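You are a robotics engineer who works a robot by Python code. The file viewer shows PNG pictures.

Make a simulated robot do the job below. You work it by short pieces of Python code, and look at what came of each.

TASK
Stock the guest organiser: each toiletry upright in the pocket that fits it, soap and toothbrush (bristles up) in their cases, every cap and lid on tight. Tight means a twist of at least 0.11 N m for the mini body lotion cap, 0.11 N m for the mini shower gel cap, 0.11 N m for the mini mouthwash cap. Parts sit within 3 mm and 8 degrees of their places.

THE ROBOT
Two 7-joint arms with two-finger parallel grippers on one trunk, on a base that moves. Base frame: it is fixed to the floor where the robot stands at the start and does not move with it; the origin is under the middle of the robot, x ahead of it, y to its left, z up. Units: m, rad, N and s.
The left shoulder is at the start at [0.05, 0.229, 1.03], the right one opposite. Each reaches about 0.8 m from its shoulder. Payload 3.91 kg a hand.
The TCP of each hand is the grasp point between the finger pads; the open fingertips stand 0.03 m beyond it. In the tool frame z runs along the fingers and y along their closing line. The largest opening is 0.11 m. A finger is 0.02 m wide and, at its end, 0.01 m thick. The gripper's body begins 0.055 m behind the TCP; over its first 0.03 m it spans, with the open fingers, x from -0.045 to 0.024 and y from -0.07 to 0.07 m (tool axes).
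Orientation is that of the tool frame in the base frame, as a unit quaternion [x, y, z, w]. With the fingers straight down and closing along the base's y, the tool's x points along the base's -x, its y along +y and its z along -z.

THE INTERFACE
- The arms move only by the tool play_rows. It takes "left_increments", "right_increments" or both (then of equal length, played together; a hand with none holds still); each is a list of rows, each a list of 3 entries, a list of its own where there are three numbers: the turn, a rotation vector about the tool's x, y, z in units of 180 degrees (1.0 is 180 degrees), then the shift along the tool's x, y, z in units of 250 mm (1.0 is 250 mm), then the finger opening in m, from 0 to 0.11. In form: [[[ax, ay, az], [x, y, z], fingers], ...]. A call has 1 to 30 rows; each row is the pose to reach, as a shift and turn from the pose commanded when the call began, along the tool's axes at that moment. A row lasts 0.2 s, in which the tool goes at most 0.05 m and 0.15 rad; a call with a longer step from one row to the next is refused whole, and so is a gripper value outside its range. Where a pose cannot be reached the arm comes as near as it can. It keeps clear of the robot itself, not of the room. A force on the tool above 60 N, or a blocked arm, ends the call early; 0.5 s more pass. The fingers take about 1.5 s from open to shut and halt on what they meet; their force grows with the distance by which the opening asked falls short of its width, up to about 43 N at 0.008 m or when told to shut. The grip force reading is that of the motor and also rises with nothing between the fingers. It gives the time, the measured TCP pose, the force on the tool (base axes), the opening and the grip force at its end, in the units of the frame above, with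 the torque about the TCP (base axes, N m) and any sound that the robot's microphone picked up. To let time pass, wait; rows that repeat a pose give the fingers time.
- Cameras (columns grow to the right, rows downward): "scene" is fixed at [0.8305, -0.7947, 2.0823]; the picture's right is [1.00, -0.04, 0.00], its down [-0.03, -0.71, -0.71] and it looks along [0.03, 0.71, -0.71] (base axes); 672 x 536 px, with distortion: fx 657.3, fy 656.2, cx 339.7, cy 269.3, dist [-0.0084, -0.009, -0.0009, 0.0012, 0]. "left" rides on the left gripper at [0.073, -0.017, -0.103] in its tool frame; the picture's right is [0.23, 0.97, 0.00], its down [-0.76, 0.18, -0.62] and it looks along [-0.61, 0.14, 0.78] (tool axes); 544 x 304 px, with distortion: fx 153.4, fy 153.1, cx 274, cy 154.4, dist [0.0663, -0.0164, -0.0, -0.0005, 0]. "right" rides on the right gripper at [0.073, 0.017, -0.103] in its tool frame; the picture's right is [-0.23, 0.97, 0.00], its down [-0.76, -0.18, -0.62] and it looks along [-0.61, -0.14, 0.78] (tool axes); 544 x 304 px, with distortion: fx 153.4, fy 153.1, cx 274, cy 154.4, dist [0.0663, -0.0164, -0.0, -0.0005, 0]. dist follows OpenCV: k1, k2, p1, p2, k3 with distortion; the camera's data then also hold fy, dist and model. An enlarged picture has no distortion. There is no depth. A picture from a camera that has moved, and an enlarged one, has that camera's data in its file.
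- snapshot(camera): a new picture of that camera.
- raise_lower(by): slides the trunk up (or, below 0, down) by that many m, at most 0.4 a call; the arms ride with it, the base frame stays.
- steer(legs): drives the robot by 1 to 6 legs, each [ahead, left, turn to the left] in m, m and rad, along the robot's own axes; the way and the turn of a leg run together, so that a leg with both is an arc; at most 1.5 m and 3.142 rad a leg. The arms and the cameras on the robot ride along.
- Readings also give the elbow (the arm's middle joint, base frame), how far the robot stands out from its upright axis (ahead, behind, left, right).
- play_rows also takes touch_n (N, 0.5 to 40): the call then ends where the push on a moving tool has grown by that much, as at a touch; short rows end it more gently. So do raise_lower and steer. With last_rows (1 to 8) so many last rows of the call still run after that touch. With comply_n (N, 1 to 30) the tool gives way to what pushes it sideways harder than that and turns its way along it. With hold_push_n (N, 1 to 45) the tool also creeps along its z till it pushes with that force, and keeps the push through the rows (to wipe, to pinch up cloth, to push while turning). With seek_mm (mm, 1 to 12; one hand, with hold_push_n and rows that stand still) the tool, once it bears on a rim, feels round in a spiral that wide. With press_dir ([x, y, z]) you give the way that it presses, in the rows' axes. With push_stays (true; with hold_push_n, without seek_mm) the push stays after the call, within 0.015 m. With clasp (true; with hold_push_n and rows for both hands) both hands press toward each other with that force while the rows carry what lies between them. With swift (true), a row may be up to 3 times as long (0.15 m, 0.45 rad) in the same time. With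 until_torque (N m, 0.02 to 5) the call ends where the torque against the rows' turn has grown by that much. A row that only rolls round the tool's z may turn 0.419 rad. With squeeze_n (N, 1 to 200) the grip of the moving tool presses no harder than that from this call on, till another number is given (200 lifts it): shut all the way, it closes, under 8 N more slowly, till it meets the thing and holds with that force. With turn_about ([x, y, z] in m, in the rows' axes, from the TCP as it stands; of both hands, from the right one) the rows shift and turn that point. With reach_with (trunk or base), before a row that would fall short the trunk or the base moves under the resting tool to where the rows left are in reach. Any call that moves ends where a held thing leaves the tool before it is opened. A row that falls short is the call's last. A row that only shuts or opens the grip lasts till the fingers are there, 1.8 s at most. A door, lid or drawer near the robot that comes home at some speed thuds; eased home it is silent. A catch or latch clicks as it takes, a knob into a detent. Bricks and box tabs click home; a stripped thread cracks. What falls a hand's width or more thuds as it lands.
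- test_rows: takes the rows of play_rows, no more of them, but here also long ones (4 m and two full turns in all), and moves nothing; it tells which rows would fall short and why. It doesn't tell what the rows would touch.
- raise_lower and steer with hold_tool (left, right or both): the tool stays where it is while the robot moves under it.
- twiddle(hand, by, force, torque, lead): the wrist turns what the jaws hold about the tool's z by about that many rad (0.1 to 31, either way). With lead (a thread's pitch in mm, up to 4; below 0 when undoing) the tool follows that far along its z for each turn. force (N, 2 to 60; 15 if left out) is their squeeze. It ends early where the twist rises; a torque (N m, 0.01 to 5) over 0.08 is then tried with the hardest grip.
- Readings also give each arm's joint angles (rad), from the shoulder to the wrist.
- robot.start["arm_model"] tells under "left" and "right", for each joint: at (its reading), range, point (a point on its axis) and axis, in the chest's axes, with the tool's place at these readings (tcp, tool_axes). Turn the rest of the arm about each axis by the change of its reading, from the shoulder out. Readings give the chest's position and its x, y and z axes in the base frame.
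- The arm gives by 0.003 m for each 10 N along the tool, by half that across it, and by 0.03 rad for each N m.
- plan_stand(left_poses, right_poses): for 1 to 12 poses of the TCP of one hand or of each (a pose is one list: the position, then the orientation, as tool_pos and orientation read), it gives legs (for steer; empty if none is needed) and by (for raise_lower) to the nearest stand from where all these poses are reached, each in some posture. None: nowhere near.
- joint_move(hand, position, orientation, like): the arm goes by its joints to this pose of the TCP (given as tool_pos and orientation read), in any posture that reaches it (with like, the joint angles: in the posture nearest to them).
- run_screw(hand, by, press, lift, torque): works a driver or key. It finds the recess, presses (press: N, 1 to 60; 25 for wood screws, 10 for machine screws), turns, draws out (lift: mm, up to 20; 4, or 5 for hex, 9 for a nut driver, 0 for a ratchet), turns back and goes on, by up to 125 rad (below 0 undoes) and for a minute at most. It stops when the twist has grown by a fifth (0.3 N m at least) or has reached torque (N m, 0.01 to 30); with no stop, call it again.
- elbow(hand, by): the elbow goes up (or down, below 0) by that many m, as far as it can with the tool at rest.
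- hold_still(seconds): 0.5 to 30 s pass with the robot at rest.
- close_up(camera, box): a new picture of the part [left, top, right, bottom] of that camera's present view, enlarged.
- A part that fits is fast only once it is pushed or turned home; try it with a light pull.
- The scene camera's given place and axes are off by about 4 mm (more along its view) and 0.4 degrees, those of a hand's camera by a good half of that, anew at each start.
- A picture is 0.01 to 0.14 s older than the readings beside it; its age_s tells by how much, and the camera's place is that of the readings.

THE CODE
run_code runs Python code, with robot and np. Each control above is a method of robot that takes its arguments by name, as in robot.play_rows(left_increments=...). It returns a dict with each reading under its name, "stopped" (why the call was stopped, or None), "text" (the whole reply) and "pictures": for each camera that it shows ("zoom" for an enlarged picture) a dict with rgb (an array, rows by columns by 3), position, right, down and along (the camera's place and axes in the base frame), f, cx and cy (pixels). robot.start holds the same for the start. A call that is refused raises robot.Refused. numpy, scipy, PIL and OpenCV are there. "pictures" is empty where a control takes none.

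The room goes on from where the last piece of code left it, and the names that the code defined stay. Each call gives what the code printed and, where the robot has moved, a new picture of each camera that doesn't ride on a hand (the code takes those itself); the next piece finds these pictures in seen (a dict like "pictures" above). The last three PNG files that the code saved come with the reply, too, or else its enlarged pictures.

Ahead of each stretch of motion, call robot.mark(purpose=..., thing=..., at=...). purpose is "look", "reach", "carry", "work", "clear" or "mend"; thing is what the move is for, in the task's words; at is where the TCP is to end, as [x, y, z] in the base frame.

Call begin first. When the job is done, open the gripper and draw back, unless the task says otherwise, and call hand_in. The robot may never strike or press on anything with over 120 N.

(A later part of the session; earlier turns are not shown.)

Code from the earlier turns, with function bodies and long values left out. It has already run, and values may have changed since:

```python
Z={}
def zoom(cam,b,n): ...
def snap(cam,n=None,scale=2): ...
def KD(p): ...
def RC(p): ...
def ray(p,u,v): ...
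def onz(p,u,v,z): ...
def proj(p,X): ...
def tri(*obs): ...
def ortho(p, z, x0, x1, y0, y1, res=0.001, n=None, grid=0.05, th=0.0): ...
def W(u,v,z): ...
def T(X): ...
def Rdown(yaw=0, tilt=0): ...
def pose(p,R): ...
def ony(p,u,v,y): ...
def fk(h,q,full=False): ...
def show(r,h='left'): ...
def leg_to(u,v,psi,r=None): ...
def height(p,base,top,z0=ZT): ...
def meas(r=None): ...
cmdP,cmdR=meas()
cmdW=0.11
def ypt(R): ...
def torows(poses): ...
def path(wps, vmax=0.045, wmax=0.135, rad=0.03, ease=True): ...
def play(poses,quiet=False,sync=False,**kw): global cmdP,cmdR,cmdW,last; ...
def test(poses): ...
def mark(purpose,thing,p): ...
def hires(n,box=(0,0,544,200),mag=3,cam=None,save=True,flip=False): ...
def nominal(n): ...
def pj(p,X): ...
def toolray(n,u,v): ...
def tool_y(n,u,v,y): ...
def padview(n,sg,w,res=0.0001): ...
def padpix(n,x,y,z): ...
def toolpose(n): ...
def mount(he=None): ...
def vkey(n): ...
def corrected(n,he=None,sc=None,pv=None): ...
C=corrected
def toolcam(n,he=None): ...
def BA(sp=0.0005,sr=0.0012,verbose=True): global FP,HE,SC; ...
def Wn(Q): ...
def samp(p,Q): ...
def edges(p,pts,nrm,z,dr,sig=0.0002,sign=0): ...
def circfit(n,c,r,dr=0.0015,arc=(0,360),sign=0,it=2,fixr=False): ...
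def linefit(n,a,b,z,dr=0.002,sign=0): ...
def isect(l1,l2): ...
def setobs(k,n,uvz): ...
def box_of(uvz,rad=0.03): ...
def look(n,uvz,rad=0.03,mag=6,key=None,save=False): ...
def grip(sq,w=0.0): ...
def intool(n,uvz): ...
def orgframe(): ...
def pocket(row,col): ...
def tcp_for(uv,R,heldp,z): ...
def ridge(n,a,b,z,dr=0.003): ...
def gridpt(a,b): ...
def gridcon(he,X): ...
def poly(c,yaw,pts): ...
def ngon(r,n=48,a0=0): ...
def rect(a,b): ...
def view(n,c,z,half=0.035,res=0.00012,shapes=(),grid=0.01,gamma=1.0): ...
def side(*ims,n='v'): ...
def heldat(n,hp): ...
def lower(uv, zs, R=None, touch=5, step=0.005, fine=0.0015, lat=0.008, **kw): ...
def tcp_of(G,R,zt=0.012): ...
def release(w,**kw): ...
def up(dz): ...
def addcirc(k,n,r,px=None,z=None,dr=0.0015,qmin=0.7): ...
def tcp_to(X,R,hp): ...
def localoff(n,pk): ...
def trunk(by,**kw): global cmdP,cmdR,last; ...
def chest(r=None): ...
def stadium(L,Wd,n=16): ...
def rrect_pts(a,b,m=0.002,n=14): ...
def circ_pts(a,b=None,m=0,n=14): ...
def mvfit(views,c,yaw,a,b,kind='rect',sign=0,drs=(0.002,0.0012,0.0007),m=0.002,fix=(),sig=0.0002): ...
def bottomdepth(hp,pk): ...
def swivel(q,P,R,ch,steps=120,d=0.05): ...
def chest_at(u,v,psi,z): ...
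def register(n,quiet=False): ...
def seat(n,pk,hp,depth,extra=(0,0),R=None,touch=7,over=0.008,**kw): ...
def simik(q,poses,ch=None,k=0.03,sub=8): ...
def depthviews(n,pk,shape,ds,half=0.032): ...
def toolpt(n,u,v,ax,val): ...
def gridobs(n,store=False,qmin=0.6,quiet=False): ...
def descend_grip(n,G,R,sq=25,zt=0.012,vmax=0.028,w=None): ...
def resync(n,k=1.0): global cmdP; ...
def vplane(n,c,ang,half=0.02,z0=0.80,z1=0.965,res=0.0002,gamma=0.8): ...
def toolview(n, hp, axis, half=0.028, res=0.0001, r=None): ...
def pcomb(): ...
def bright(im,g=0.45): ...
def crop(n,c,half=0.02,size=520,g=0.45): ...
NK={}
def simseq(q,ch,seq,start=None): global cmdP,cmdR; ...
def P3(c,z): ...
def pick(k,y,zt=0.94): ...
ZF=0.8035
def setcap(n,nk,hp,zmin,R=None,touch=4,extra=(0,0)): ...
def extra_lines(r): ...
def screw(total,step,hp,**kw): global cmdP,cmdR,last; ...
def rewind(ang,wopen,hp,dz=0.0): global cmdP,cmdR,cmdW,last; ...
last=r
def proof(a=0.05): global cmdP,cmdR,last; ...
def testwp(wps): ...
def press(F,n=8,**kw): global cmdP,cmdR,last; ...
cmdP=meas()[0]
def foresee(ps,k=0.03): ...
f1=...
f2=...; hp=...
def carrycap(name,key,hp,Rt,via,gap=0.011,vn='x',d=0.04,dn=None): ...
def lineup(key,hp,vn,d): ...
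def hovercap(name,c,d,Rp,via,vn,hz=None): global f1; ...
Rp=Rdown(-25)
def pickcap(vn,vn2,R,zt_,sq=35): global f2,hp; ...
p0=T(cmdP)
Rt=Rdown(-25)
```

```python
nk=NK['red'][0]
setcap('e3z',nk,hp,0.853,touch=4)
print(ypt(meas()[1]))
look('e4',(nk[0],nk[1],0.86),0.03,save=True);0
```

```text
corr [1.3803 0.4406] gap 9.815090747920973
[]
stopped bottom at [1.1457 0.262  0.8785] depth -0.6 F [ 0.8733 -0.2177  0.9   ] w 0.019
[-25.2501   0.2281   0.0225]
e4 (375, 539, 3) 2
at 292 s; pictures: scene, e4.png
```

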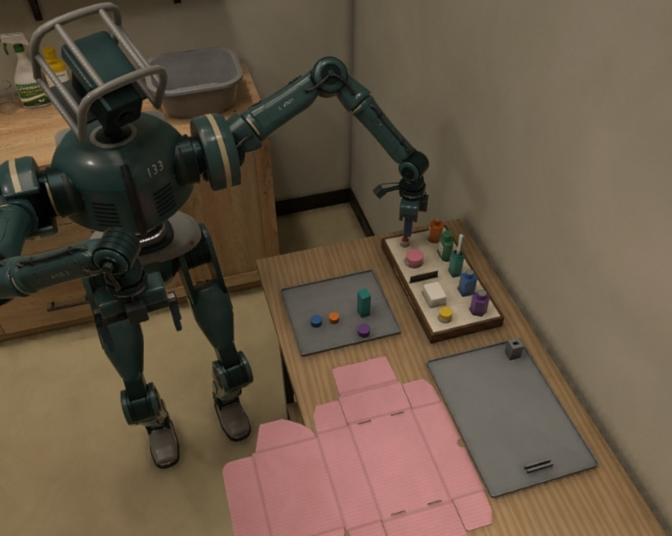

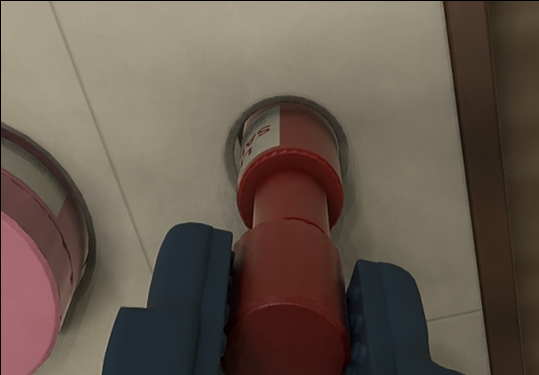

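```python
hires('e4w',(0,0,544,210),3,save=False);register('e4w');Z['e4']['key']='e4w'
b=heldat('e4',hp);print(b,nk,(nk-b)*1000)
side(view('e4',nk,nk[2],0.018,0.00007,[poly(nk,0,ngon(0.007,48)),poly(b,0,ngon(0.0099,48))],gamma=0.7),view('e4',nk,0.858,0.018,0.00007,[poly(nk,0,ngon(0.007,48)),poly(nk,0,ngon(0.0099,48))],gamma=0.7))
print(T(cmdP),T(meas()[0]))
```

```text
e4w (641, 1668, 3) 12
reg e4w 6 [ 0.4205 -0.5716 -0.4229] [0.0601 0.0181 0.0477] rms px 0.18
[1.1461 0.2614 0.878 ] [1.1433 0.2631 0.8779] [-2.83    1.6576 -0.1449]
[1.1468 0.2613 0.9141] [1.1468 0.2613 0.9141]
at 292 s; pictures: v.png
```

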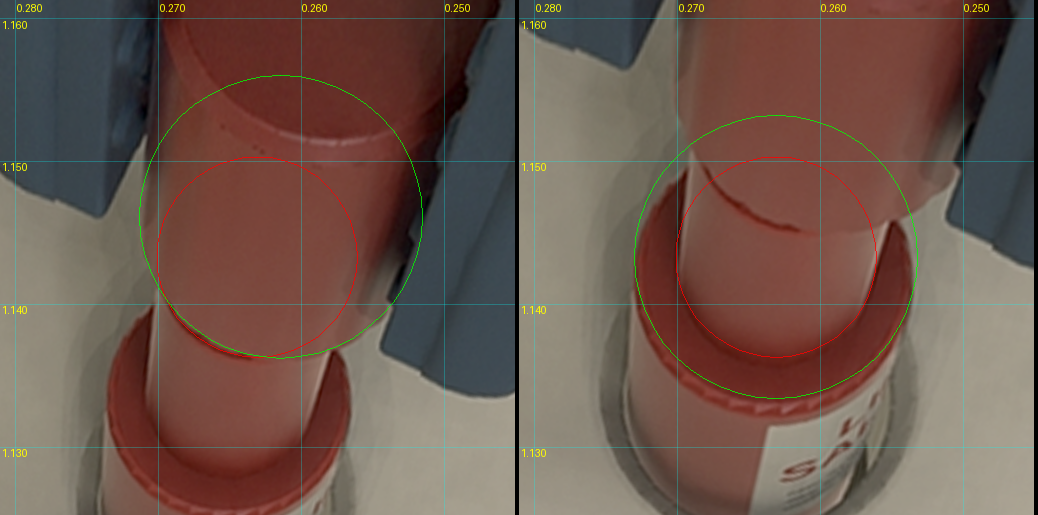

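```python
p0=T(cmdP);d=nk-b
play([(W(*(p0+[0.3*d[0],0.3*d[1],0.001])),cmdR,cmdW),(W(*(p0+[d[0],d[1],0.001])),cmdR,cmdW)])
hires('e5',(0,0,544,210),3,save=False);register('e5');look('e5z',(nk[0],nk[1],0.87),0.03,key='e5')
b=heldat('e5z',hp);print(b,nk,(nk-b)*1000)
side(view('e5z',nk,nk[2],0.018,0.00007,[poly(nk,0,ngon(0.007,48)),poly(b,0,ngon(0.0099,48))],gamma=0.7),view('e5z',nk,0.858,0.018,0.00007,[poly(nk,0,ngon(0.007,48)),poly(nk,0,ngon(0.0099,48))],gamma=0.7))
```

```text
t 292.8 stopped: None | uvz [1.1446 0.2625 0.9138] w 0.019 gf 31.9 F [0.412  0.4126 0.2   ] Tq [ 0.0024 -0.0315  0.07  ]
   q [0.375, 2.021, -1.215, 1.538, 2.159, -0.869, 0.379] elbow [0.9691 0.423  1.2911] chest [0.4571 0.3605 1.1778]
   ypt [-25.25     0.3422   0.0337] err mm [ 0.6465 -0.4948 -1.3   ] deg [-0.0385 -0.108  -0.    ] ["left joints allow a turn about the tool's z of: [3.491, -2.967]"]
e5 (641, 1668, 3) 12
reg e5 6 [-0.7362 -1.195  -0.0052] [0.0611 0.0291 0.0729] rms px 0.26
e5z (378, 539, 3) 2
[1.1432 0.263  0.8787] [1.1433 0.2631 0.8779] [ 0.118   0.0674 -0.7952]
at 293 s; pictures: scene, v.png
```

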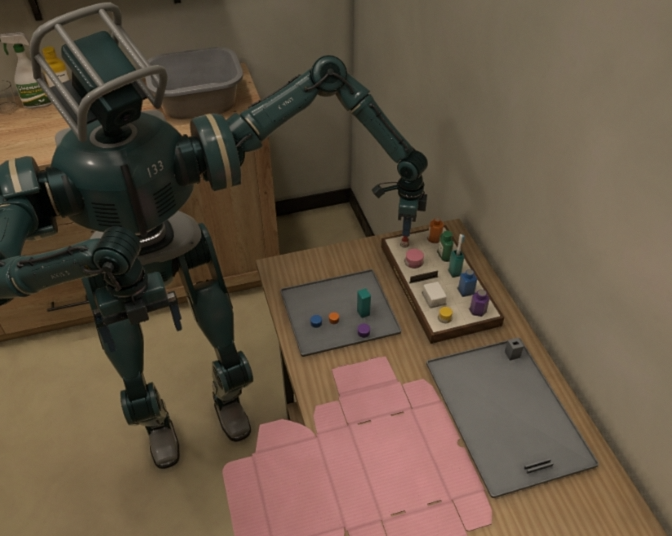

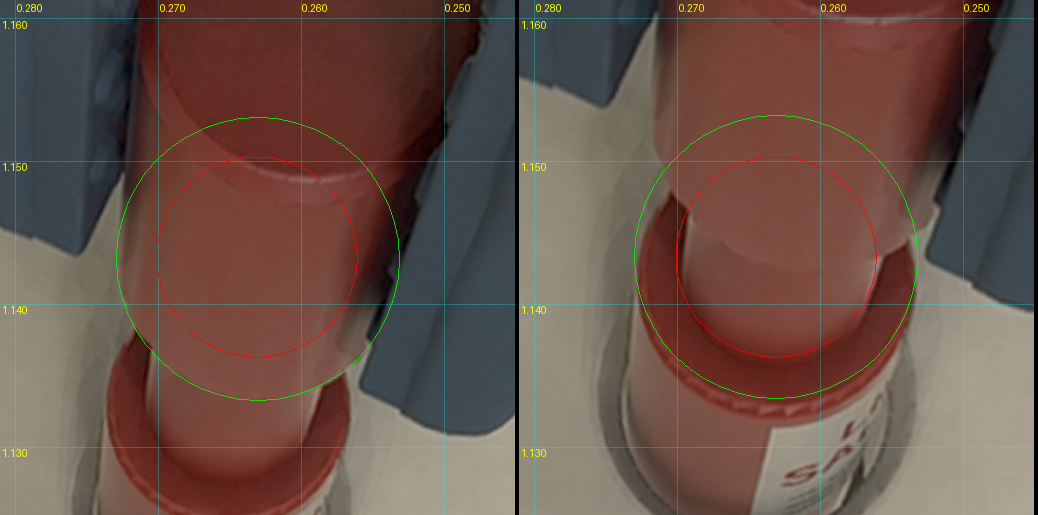

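```python
p0=T(cmdP)
lower((p0[0]-0.0003,p0[1]+0.0002),(p0[2]-0.016,p0[2]-0.026),touch=4,step=0.0025,fine=0.0015,lat=0.003,quiet=True)
print(extra_lines(last));bottomdepth(hp,nk)
look('e6',(nk[0],nk[1],0.86),0.03,save=True);0
```

```text
["left joints allow a turn about the tool's z of: [3.491, -2.967]", "stopped in row 14 (left hand): the force on the tool changed by as much as was asked; the commanded pose now lies on the row's line, as far along as the tool got"]
stopped bottom at [1.1417 0.2632 0.8567] depth 21.2 F [0.4846 0.7037 0.5   ] w 0.019
e6 (386, 540, 3) 2
at 296 s; pictures: scene, e6.png
```

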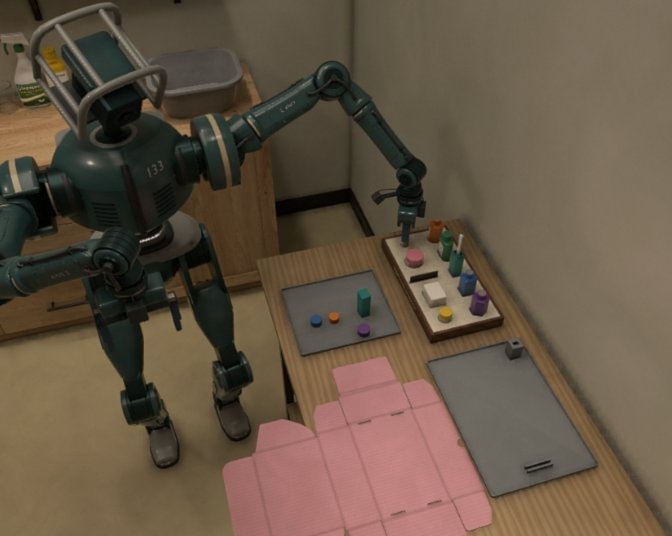

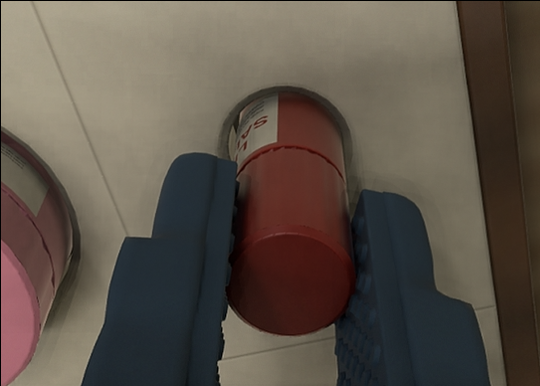

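```python
mark('work','lip salve cap',tuple(T(cmdP)-[0,0,0.002]))
press(20)
bottomdepth(hp,nk)
look('e7',(nk[0],nk[1],0.86),0.03,save=True);0
```

```text
t 298.2 stopped: None | uvz [1.1435 0.2638 0.8903] w 0.019 gf 32.3 F [ 0.7271  0.8493 20.5   ] Tq [ 0.0097  0.08   -0.03  ]
   q [0.368, 1.965, -1.243, 1.513, 2.138, -0.82, 0.387] elbow [0.9779 0.4167 1.2747] chest [0.4541 0.3618 1.1773]
   ["left joints allow a turn about the tool's z of: [3.491, -2.967]", 'heard: snap']
   sank 2.0 mm
NO TOUCH bottom at [1.1426 0.2644 0.8547] depth 23.2 F [ 0.7271  0.8493 20.5   ] w 0.019
e7 (388, 539, 3) 2
at 298 s; pictures: scene, e7.png
```

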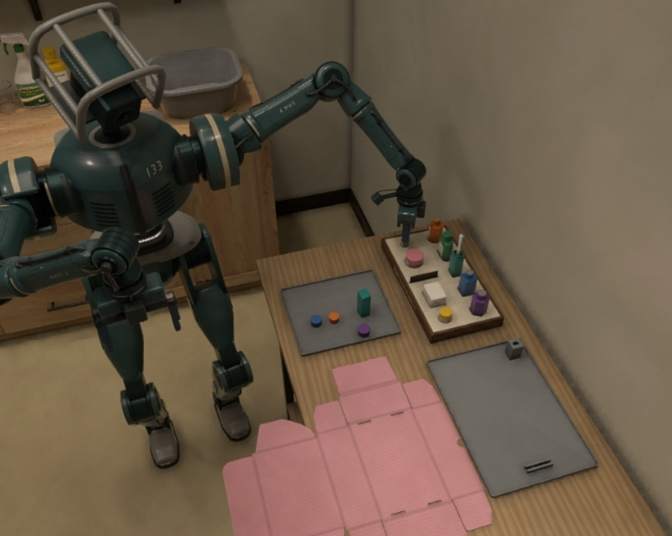

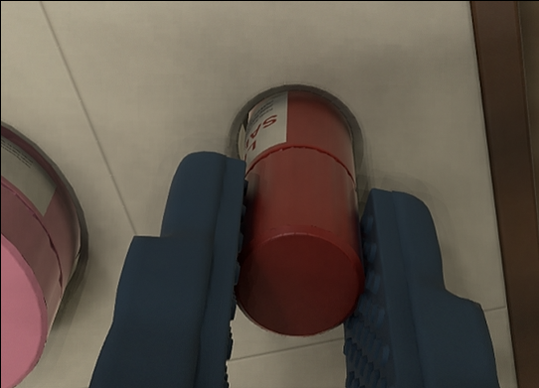

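```python
zs=T(meas()[0])[2]
play(path([(up(0.015),None,None)],vmax=0.005),sync=True)
print('rose',(T(cmdP)[2]-zs)*1000)
look('e8',(nk[0],nk[1],0.86),0.03)
side(Z['e7']['rgb'],Z['e8']['rgb'])
fo=mvfit(['e1','c2','c1'],(0.889,0.0745,0.819),0,0.026,0.026,'circ',drs=(0.002,0.001,0.0006))
fb=mvfit(['e1','c2','c1'],(0.844,0.078,0.820),0,0.028,0.028,'circ',drs=(0.002,0.001,0.0006))
```

```text
t 299.3 stopped: None | uvz [1.1426 0.2624 0.8953] w 0.019 gf 32.1 F [ 0.0003 -0.4123  0.4   ] Tq [0.0218 0.0049 0.04  ]
   q [0.37, 1.979, -1.236, 1.525, 2.14, -0.834, 0.389] elbow [0.9738 0.4196 1.2767] chest [0.4565 0.3607 1.1766]
   ypt [-25.1358   0.217    0.1363] err mm [ -0.8722  -1.4315 -10.    ] deg [0.2232 0.2856 0.0006] ["left joints allow a turn about the tool's z of: [3.491, -2.967]"]
rose 5.000000000000004
e8 (382, 540, 3) 2
fit ['e1', 'c2', 'c1'] [0.8882 0.0749 0.822 ] yaw 0.00 size [25.51 26.  ] q [1.   0.96 1.  ]
fit ['e1', 'c2', 'c1'] [0.8427 0.0771 0.8215] yaw 0.00 size [28.34 28.  ] q [1.   0.77 0.93]
at 299 s; pictures: scene, v.png
```

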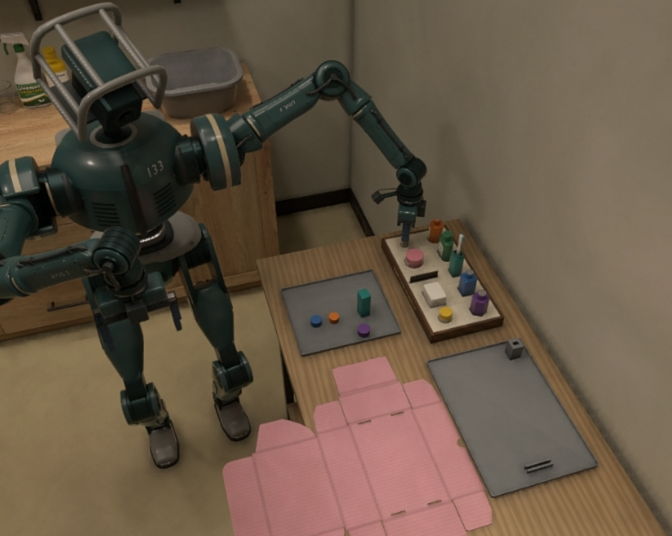

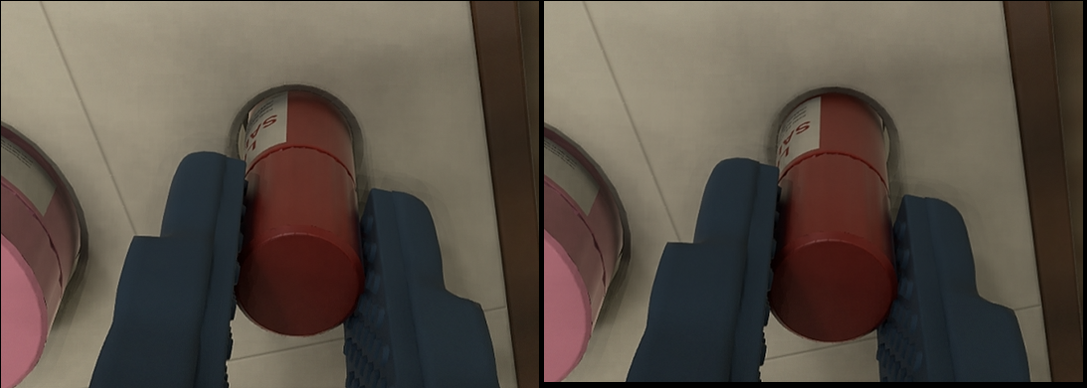

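```python
play(path([(tuple(T(cmdP)+[0.0005,0.0003,-0.0045]),None,None)],vmax=0.005),quiet=True);print(T(last['left_ft_force']),T(meas()[0]))
mark('clear','lip salve cap',up(0.035))
release(0.032,quiet=True)
p0=T(cmdP);Rp=Rdown(-10)
hovercap('shampoo cap',(0.8885,0.0749,0.8215),0.0255,Rp,[((p0[0],p0[1],0.94),None,None),((0.935,0.125,0.922),Rp,0.04)],'f1',hz=0.863)
```

```text
[ 0.0973 -0.4365  0.1   ] [1.1433 0.2631 0.8905]
lowest elbow [0.9863 0.2691 1.2335] clear 0.114 teallid end q [-0.9772  1.9857  0.2836  1.9842  1.4939 -0.8119  1.9548] margins [0.17 0.46 1.35 0.41 0.71 0.96 1.05] | 11 every row is in reach
[[1.143 0.263 0.915]
 [1.118 0.246 0.938]
 [1.081 0.221 0.935]
 [1.043 0.197 0.931]
 [1.006 0.172 0.928]
 [0.969 0.147 0.925]
 [0.934 0.122 0.917]
 [0.906 0.093 0.897]
 [0.889 0.075 0.879]
 [0.888 0.075 0.863]]
t 303.1 stopped: None | uvz [0.8887 0.077  0.8632] w 0.0399 gf 0.1 F [ 0.461 -0.218  0.3  ] Tq [0.0024 0.0097 0.02  ]
   q [-0.796, 2.014, 0.154, 2.033, 1.564, -0.824, 1.929] elbow [0.9811 0.2765 1.2559] chest [0.4568 0.3608 1.1762]
   ypt [-9.9869  0.1146 -0.004 ] err mm [0.2233 2.0852 0.2   ] deg [-0.0238 -0.1121  0.0131] ["left joints allow a turn about the tool's z of: [4.887, -1.047]"]
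f1 (641, 1668, 3) 12
f1z (351, 540, 3) 2
fit ['f1z'] [0.8879 0.0752 0.8215] yaw 0.00 size [25.71 25.5 ] q [0.98]
at 303 s; pictures: scene, f1.png, v.png
```

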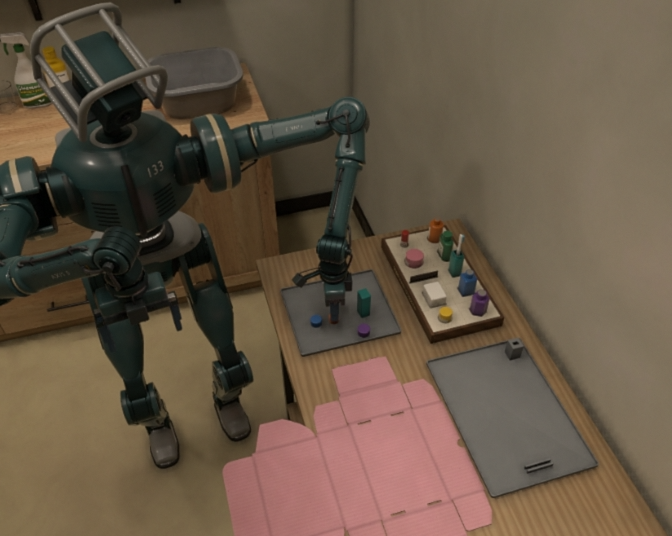

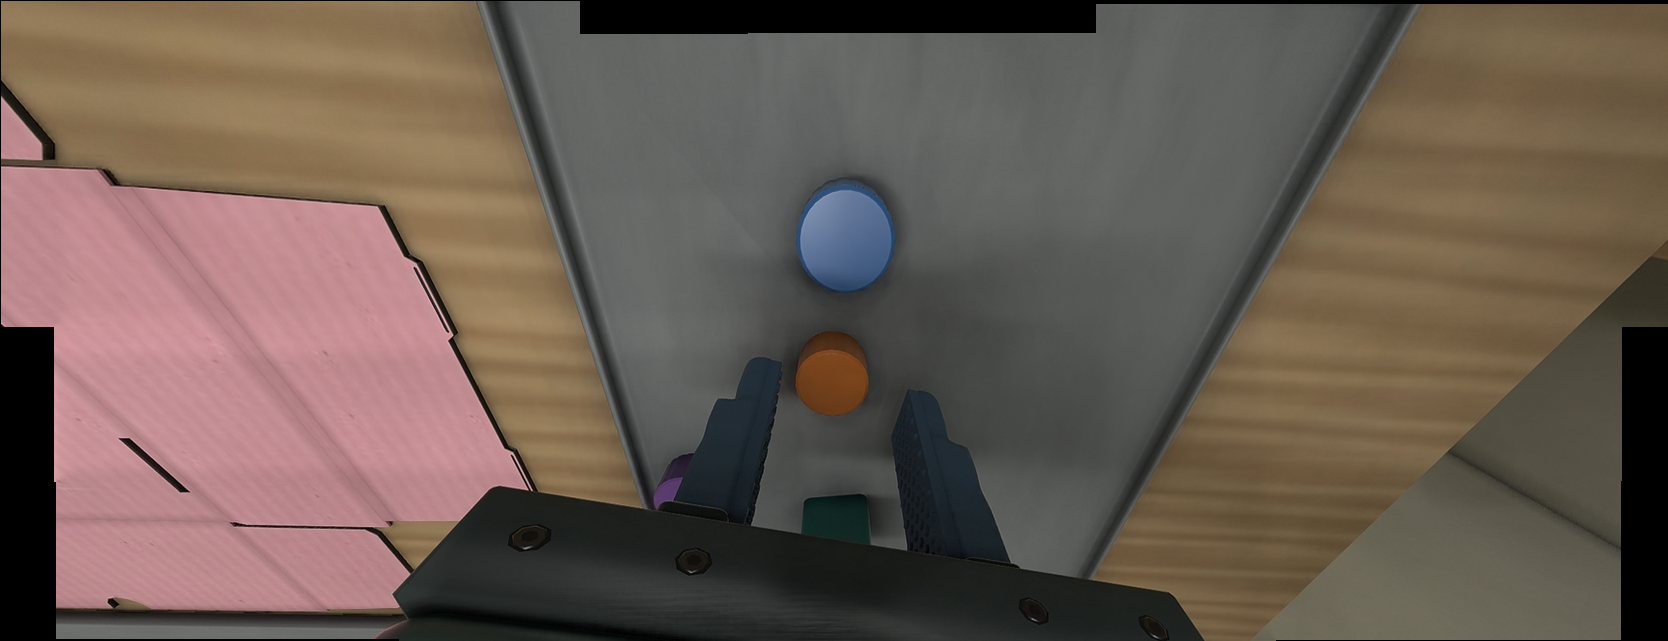

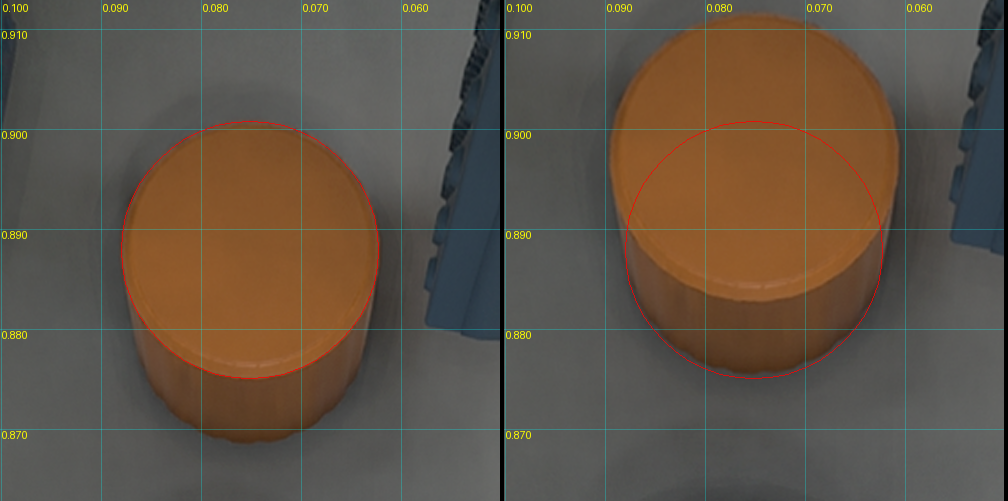

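```python
f1=mvfit(['f1z'],(0.8883,0.0752,0.8205),0,0.0257,0.0257,'circ',fix=(2,),drs=(0.0015,0.0007))
pickcap('f1','f2',Rp,0.8078)
```

```text
fit ['f1z'] [0.8885 0.0752 0.8205] yaw -0.00 size [25.88 25.7 ] q [0.98]
resync [-0.4444  2.932   0.3777]
t 305.1 stopped: None | uvz [0.888  0.0746 0.8389] w 0.0246 gf 32.1 F [0.1212 0.0728 2.5   ] Tq [0.0339 0.0121 0.    ]
   q [-0.929, 2.053, 0.201, 1.986, 1.539, -0.75, 1.957] elbow [0.9816 0.2566 1.2483] chest [0.4566 0.3609 1.1763]
   ypt [-9.9868  0.1186  0.1106] err mm [-0.4424 -0.5839  1.1   ] deg [ 0.0883 -0.136   0.0131] ["left joints allow a turn about the tool's z of: [4.887, -1.047]"]
f2 (348, 540, 3) 2
fit ['f2'] [0.8877 0.075  0.8205] yaw -0.00 size [25.61 25.88] q [0.93]
held [0.     0.0002 0.0354] [-9.9418  0.0571  0.0783]
at 305 s; pictures: scene, v.png
```

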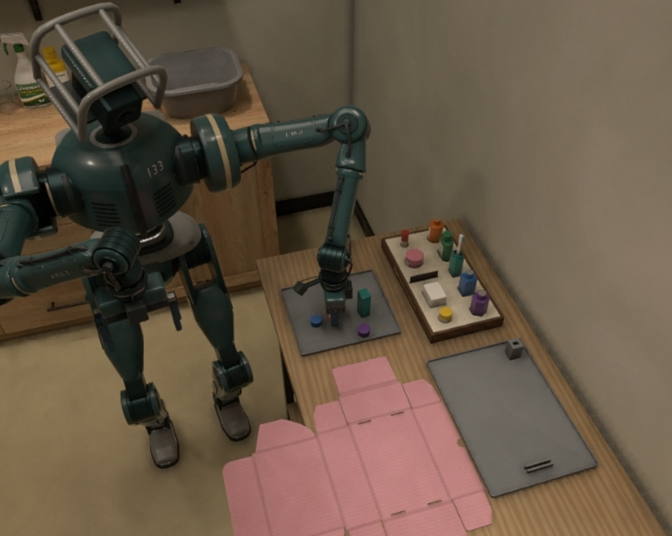

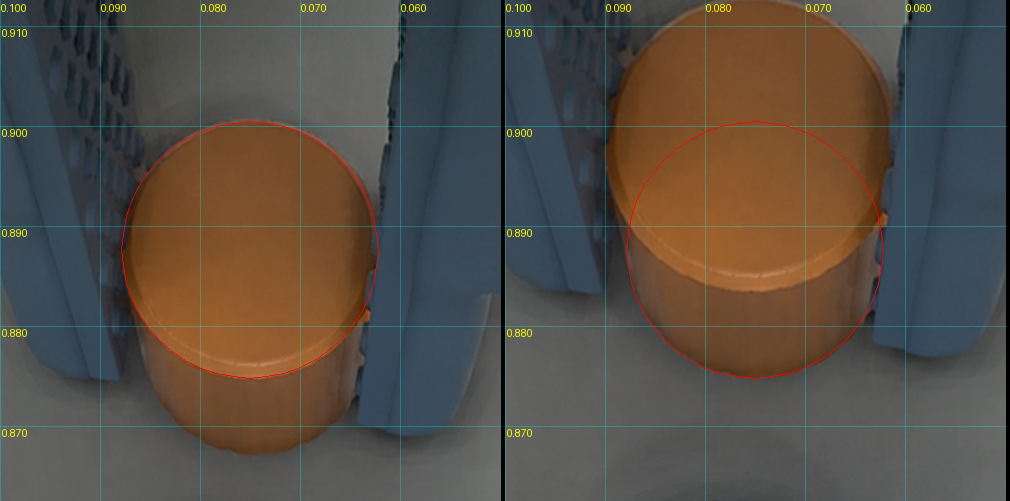

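```python
NK['orange']=(NK['orange'][0],0,0.019,0.019)
p0=T(cmdP);Rt=Rdown(-10)
carrycap('shampoo cap','orange',hp,Rt,[((p0[0]+0.002,p0[1]+0.005,0.89),None,None),((0.95,0.145,0.93),None,None),((1.19,0.252,0.975),Rt,None),((1.2334,0.2649,0.968),Rt,None)],vn='f3',d=0.0257,gap=0.008)
```

```text
lowest elbow [0.9924 0.4003 1.2239] clear 0.137 brush end q [ 0.3978  1.7827 -1.0977  1.0084  2.1531 -1.1309  0.3985] margins [0.35 0.46 1.47 0.4  0.7  0.79 1.08] | 13 every row is in reach
[[0.889 0.077 0.862]
 [0.903 0.094 0.898]
 [0.931 0.124 0.917]
 [0.964 0.15  0.932]
 [1.003 0.169 0.94 ]
 [1.043 0.186 0.947]
 [1.083 0.204 0.955]
 [1.123 0.222 0.962]
 [1.163 0.24  0.97 ]
 [1.204 0.256 0.972]
 [1.232 0.264 0.965]
 [1.233 0.265 0.949]]
t 308.1 stopped: None | uvz [1.2331 0.262  0.9488] w 0.0245 gf 31.4 F [ 0.0486 -0.2183 -0.4   ] Tq [ 0.0073  0.0291 -0.02  ]
   q [0.377, 1.84, -1.038, 1.035, 2.159, -1.187, 0.407] elbow [0.9885 0.4047 1.2408] chest [0.4566 0.3607 1.1766]
   ypt [-10.1013  -0.233   -0.1068] err mm [-0.3327 -2.722  -0.3685] deg [-0.0645  0.2481 -0.1015] ["left joints allow a turn about the tool's z of: [3.491, -2.793]"]
f3 (641, 1668, 3) 12
reg f3 6 [-0.0973 -0.1815  0.3664] [0.0138 0.0028 0.0314] rms px 0.08
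f3z (328, 539, 3) 2
cap bottom [1.2325 0.262  0.9134] neck [1.2334 0.2649 0.9057] [-10.0472  -0.1789  -0.0991]
at 308 s; pictures: scene, f3.png, v.png
```

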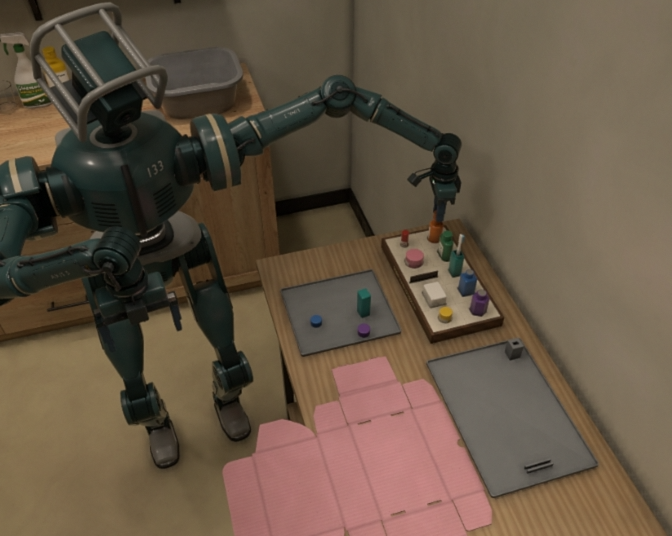

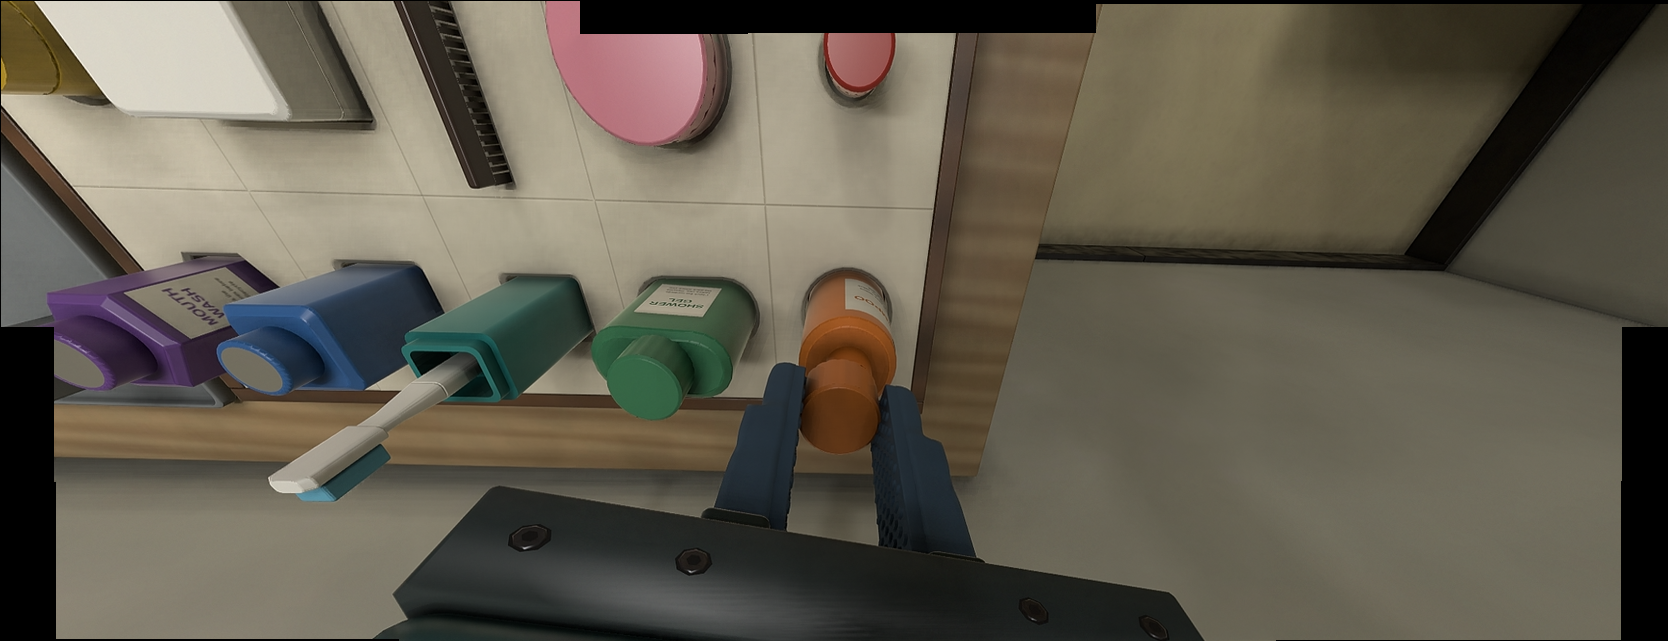

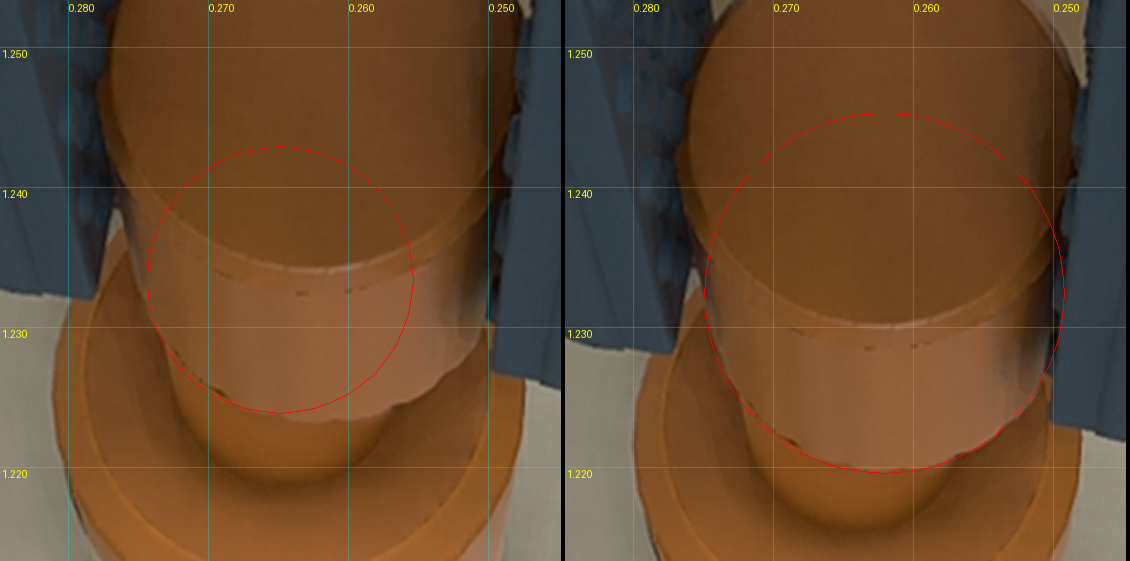

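```python
def nearcap(vn,vn2,key,hp,d,gap=0.002,k=1.0):
    global b
    nk=NK[key][0];b=heldat(vn,hp);dd=nk+[0,0,gap]-b;p0=T(cmdP)
    play([(W(*(p0+[k*0.7*dd[0],k*0.7*dd[1],0.4*dd[2]])),cmdR,cmdW),(W(*(p0+[k*dd[0],k*dd[1],dd[2]])),cmdR,cmdW)])
    hires(vn2,(0,0,544,210),3,save=False);register(vn2);look(vn2+'z',tuple(nk),0.03,key=vn2)
    b=heldat(vn2+'z',hp);print('cap',b,'to go',(nk-b)*1000)
    h=max(0.02,d*0.7)
    side(view(vn2+'z',nk,nk[2],h,h/280,[poly(nk,0,ngon(NK[key][2]/2,48))],gamma=0.8),view(vn2+'z',nk,b[2],h,h/280,[poly(b,0,ngon(d/2,48))],gamma=0.8))
nk=NK['orange'][0]
nearcap('f3z','f4','orange',hp,0.0257,gap=0.0025,k=0.8)
```

```text
t 308.9 stopped: None | uvz [1.2351 0.2667 0.9432] w 0.0245 gf 31.8 F [-0.9458 -0.0734 -1.1   ] Tq [-0.0097  0.0024 -0.02  ]
   q [0.38, 1.829, -1.054, 1.021, 2.164, -1.178, 0.394] elbow [0.9905 0.4018 1.2405] chest [0.4566 0.3606 1.1766]
   ypt [-9.9869 -0.1146  0.004 ] err mm [ 0.9179 -0.2309 -0.7475] deg [0.0238 0.1121 0.0131] ["left joints allow a turn about the tool's z of: [3.316, -2.793]"]
f4 (641, 1668, 3) 12
reg f4 6 [ 0.273  -2.0375  0.2312] [ 0.0079  0.0005 -0.0896] rms px 0.07
f4z (340, 539, 3) 2
cap [1.2345 0.2651 0.9082] to go [-1.111  -0.2541 -2.4319]
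at 309 s; pictures: scene, v.png
```

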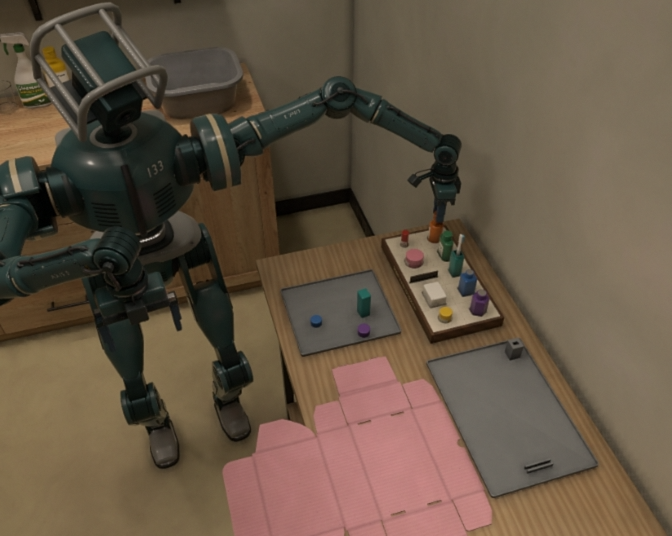

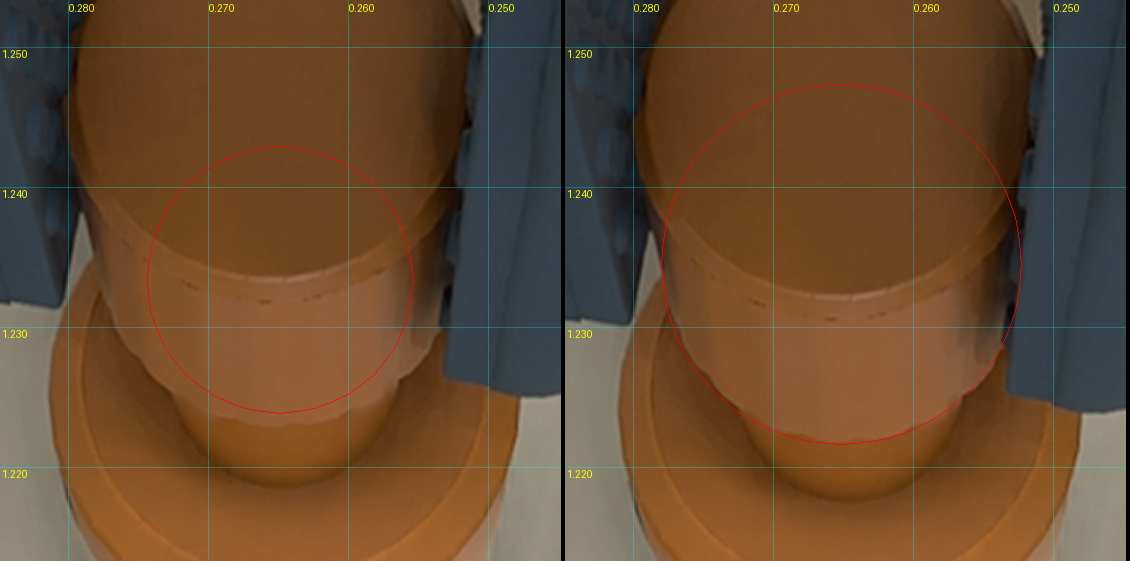

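```python
def seat(nk,b,depth,k=0.8,touch=4):
    p0=T(cmdP);dd=nk-b
    lower(p0[:2]+k*dd[:2],(p0[2]+dd[2]-depth+0.004,p0[2]+dd[2]-depth-0.004),touch=touch,step=0.002,fine=0.0015,lat=0.002,quiet=True)
    print(extra_lines(last));bottomdepth(hp,nk)
seat(nk,b,0.014)
look('f5',(nk[0],nk[1],0.895),0.03,save=True);0
```

```text
["left joints allow a turn about the tool's z of: [3.316, -2.793]", "stopped in row 13 (left hand): the force on the tool changed by as much as was asked; the commanded pose now lies on the row's line, as far along as the tool got"]
stopped bottom at [1.2333 0.2652 0.8931] depth 12.7 F [ 0.5096 -0.4362  0.6   ] w 0.0245
f5 (339, 540, 3) 2
at 312 s; pictures: scene, f5.png
```

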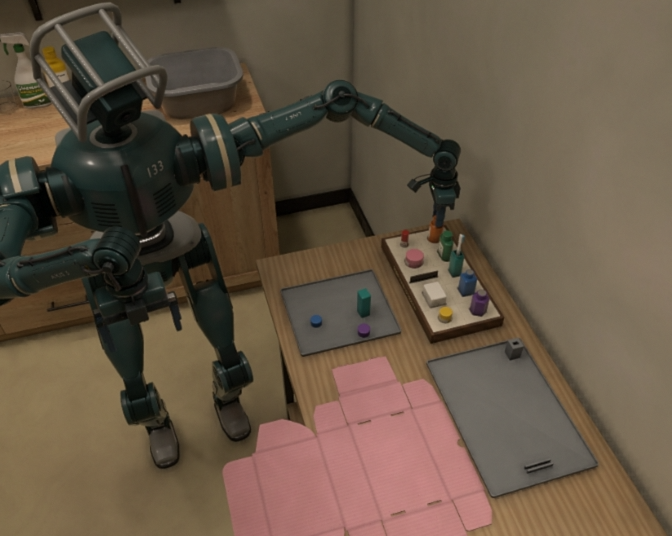

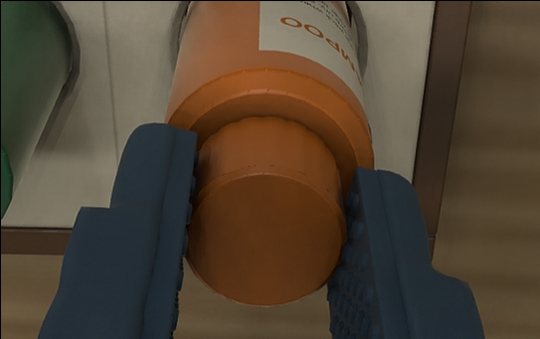

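```python
mark('work','shampoo cap',tuple(T(cmdP)-[0,0,0.002]))
press(20)
bottomdepth(hp,nk)
look('f6',(nk[0],nk[1],0.88),0.035,save=True);0
```

```text
t 313.7 stopped: None | uvz [1.2324 0.2647 0.9268] w 0.0245 gf 31.8 F [-3.5175  1.1862 20.1   ] Tq [ 0.0654  0.1383 -0.01  ]
   q [0.38, 1.792, -1.075, 0.998, 2.162, -1.147, 0.391] elbow [0.988  0.3995 1.2271] chest [0.454  0.3612 1.1768]
   ["left joints allow a turn about the tool's z of: [3.316, -2.793]", 'heard: snap']
   sank 1.7 mm
NO TOUCH bottom at [1.2325 0.2648 0.8914] depth 14.4 F [-3.5175  1.1862 20.1   ] w 0.0245
f6 (381, 539, 3) 2
at 314 s; pictures: scene, f6.png
```

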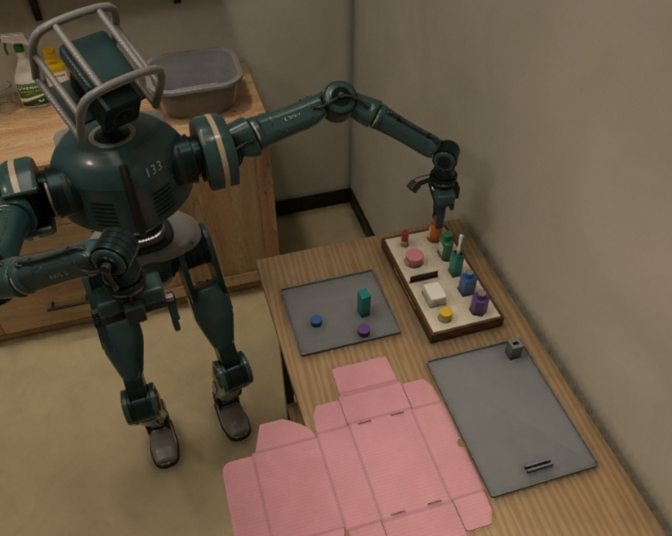

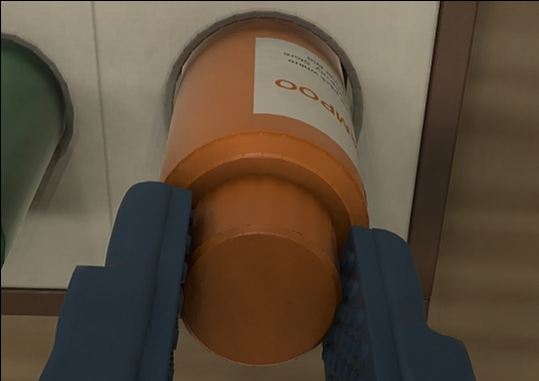

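```python
zs=T(meas()[0])[2]
play(path([(up(0.0165),None,None)],vmax=0.005),sync=True)
print('rose',(T(cmdP)[2]-zs)*1000)
look('f7',(nk[0],nk[1],0.88),0.035)
side(Z['f6']['rgb'],Z['f7']['rgb'])
```

```text
t 315.0 stopped: None | uvz [1.2333 0.266  0.9318] w 0.0245 gf 31.5 F [-0.8246 -0.0005 -1.2   ] Tq [ 0.     -0.0412 -0.03  ]
   q [0.384, 1.81, -1.072, 1.018, 2.164, -1.155, 0.394] elbow [0.9905 0.404  1.2313] chest [0.4573 0.3607 1.177 ]
   ypt [-10.2159  -0.2329  -0.107 ] err mm [  0.848    1.3345 -11.5   ] deg [ 0.0714  0.3361 -0.3441] ["left joints allow a turn about the tool's z of: [3.316, -2.793]"]
rose 5.000000000000004
f7 (376, 540, 3) 2
at 315 s; pictures: scene, v.png
```

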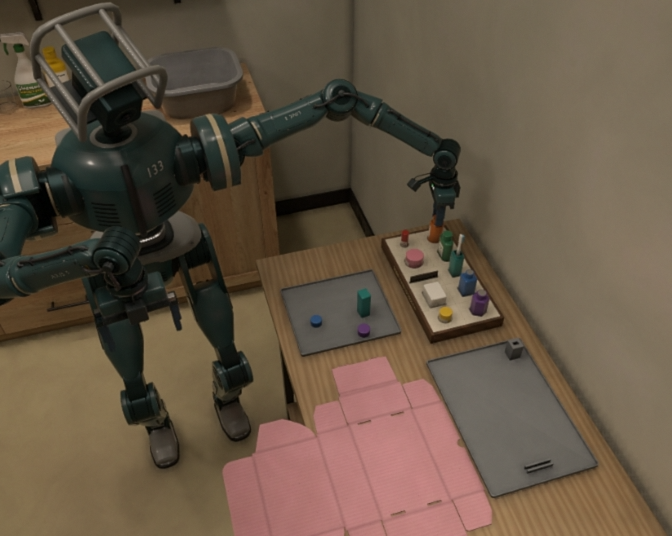

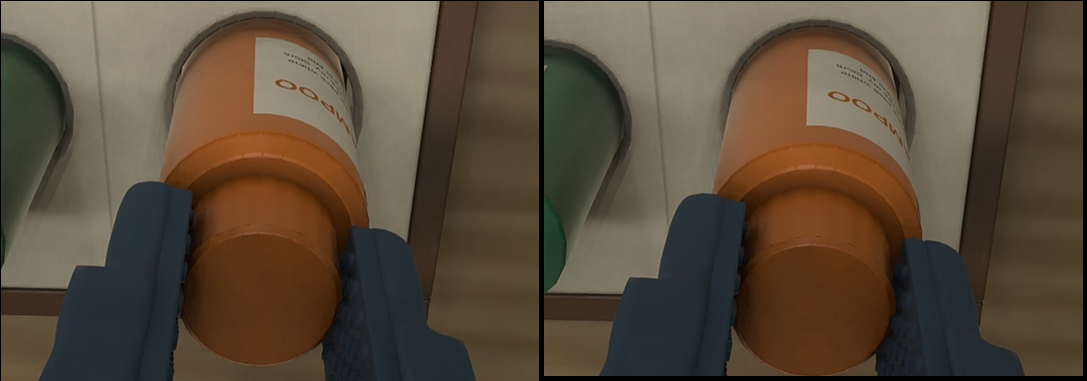

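```python
play(path([(tuple(T(cmdP)+[0.0,-0.0007,-0.0045]),None,None)],vmax=0.005),quiet=True);print(T(last['left_ft_force']),T(meas()[0]))
mark('clear','shampoo cap',up(0.035))
release(0.038,quiet=True)
p0=T(cmdP);cb=(0.843,0.0772,0.821)
for y in(-40,-10,20):
    Rp=Rdown(y)
    ps=path([((p0[0],p0[1],0.968),None,None),((0.92,0.135,0.925),Rp,0.042),((cb[0],cb[1],0.883),Rp,None),((cb[0],cb[1],0.863),Rp,None)],vmax=0.045,rad=0.03)
    foresee(ps+[(W(cb[0],cb[1],0.836),Rp,0.04)])
```

```text
[-0.2677  1.4065  0.7   ] [1.2329 0.2647 0.9271]
lowest elbow [0.9711 0.3486 1.0427] clear 0.134 teallid end q [ 0.1424  1.136  -0.4472  2.0822  1.0573 -1.5479  1.372 ] margins [1.22 0.5  1.5  0.33 0.7  0.38 1.6 ] | 14 every row is in reach
lowest elbow [0.9705 0.3489 1.0415] clear 0.133 teallid end q [ 0.1378  1.1318 -0.4401  2.0821  1.0547 -1.5521  1.8931] margins [1.06 0.48 1.5  0.33 0.7  0.37 1.08] | 14 every row is in reach
lowest elbow [0.9885 0.4058 1.2429] clear 0.140 teallid end q [-1.0319  2.0978  0.3147  2.082   1.4165 -0.7695  2.7042] margins [0.12 0.46 1.51 0.33 0.7  0.82 0.3 ] | 14 every row is in reach
at 316 s; pictures: scene
```

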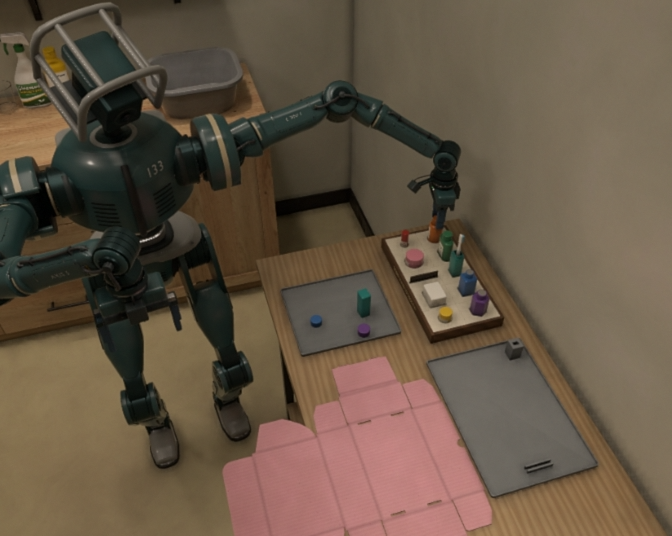

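```python
Rp=Rdown(-5)
hovercap('mini body lotion cap',cb,0.0283,Rp,[((p0[0],p0[1],0.968),None,None),((0.92,0.135,0.925),Rp,0.042)],'g1',hz=0.863)
```

```text
lowest elbow [0.9961 0.3186 1.2296] clear 0.140 teallid end q [-1.0318  2.0979  0.3146  2.0821  1.4165 -0.7694  2.268 ] margins [0.12 0.47 1.5  0.33 0.7  0.82 0.73] | 14 every row is in reach
[[1.233 0.265 0.951]
 [1.202 0.252 0.964]
 [1.163 0.236 0.958]
 [1.123 0.22  0.953]
 [1.084 0.203 0.948]
 [1.045 0.187 0.942]
 [1.006 0.171 0.937]
 [0.967 0.154 0.931]
 [0.928 0.137 0.925]
 [0.894 0.116 0.911]
 [0.863 0.092 0.894]
 [0.844 0.078 0.878]
 [0.843 0.077 0.863]]
t 319.9 stopped: None | uvz [0.8457 0.0762 0.8619] w 0.0421 gf 0.0 F [-0.6064  0.0481  0.5   ] Tq [ 0.0024 -0.0315  0.03  ]
   q [-0.925, 2.056, 0.298, 2.114, 1.464, -0.843, 2.224] elbow [0.9786 0.2523 1.253 ] chest [0.4558 0.3618 1.1775]
   ypt [-4.7108  0.2191 -0.1327] err mm [ 2.7465 -1.0424 -1.1   ] deg [-0.1508 -0.2071  0.2894] ["left joints allow a turn about the tool's z of: [5.236, -0.698]"]
g1 (641, 1668, 3) 12
g1z (387, 539, 3) 2
fit ['g1z'] [0.8429 0.0775 0.821 ] yaw -0.00 size [28.79 28.3 ] q [1.]
at 320 s; pictures: scene, g1.png, v.png
```

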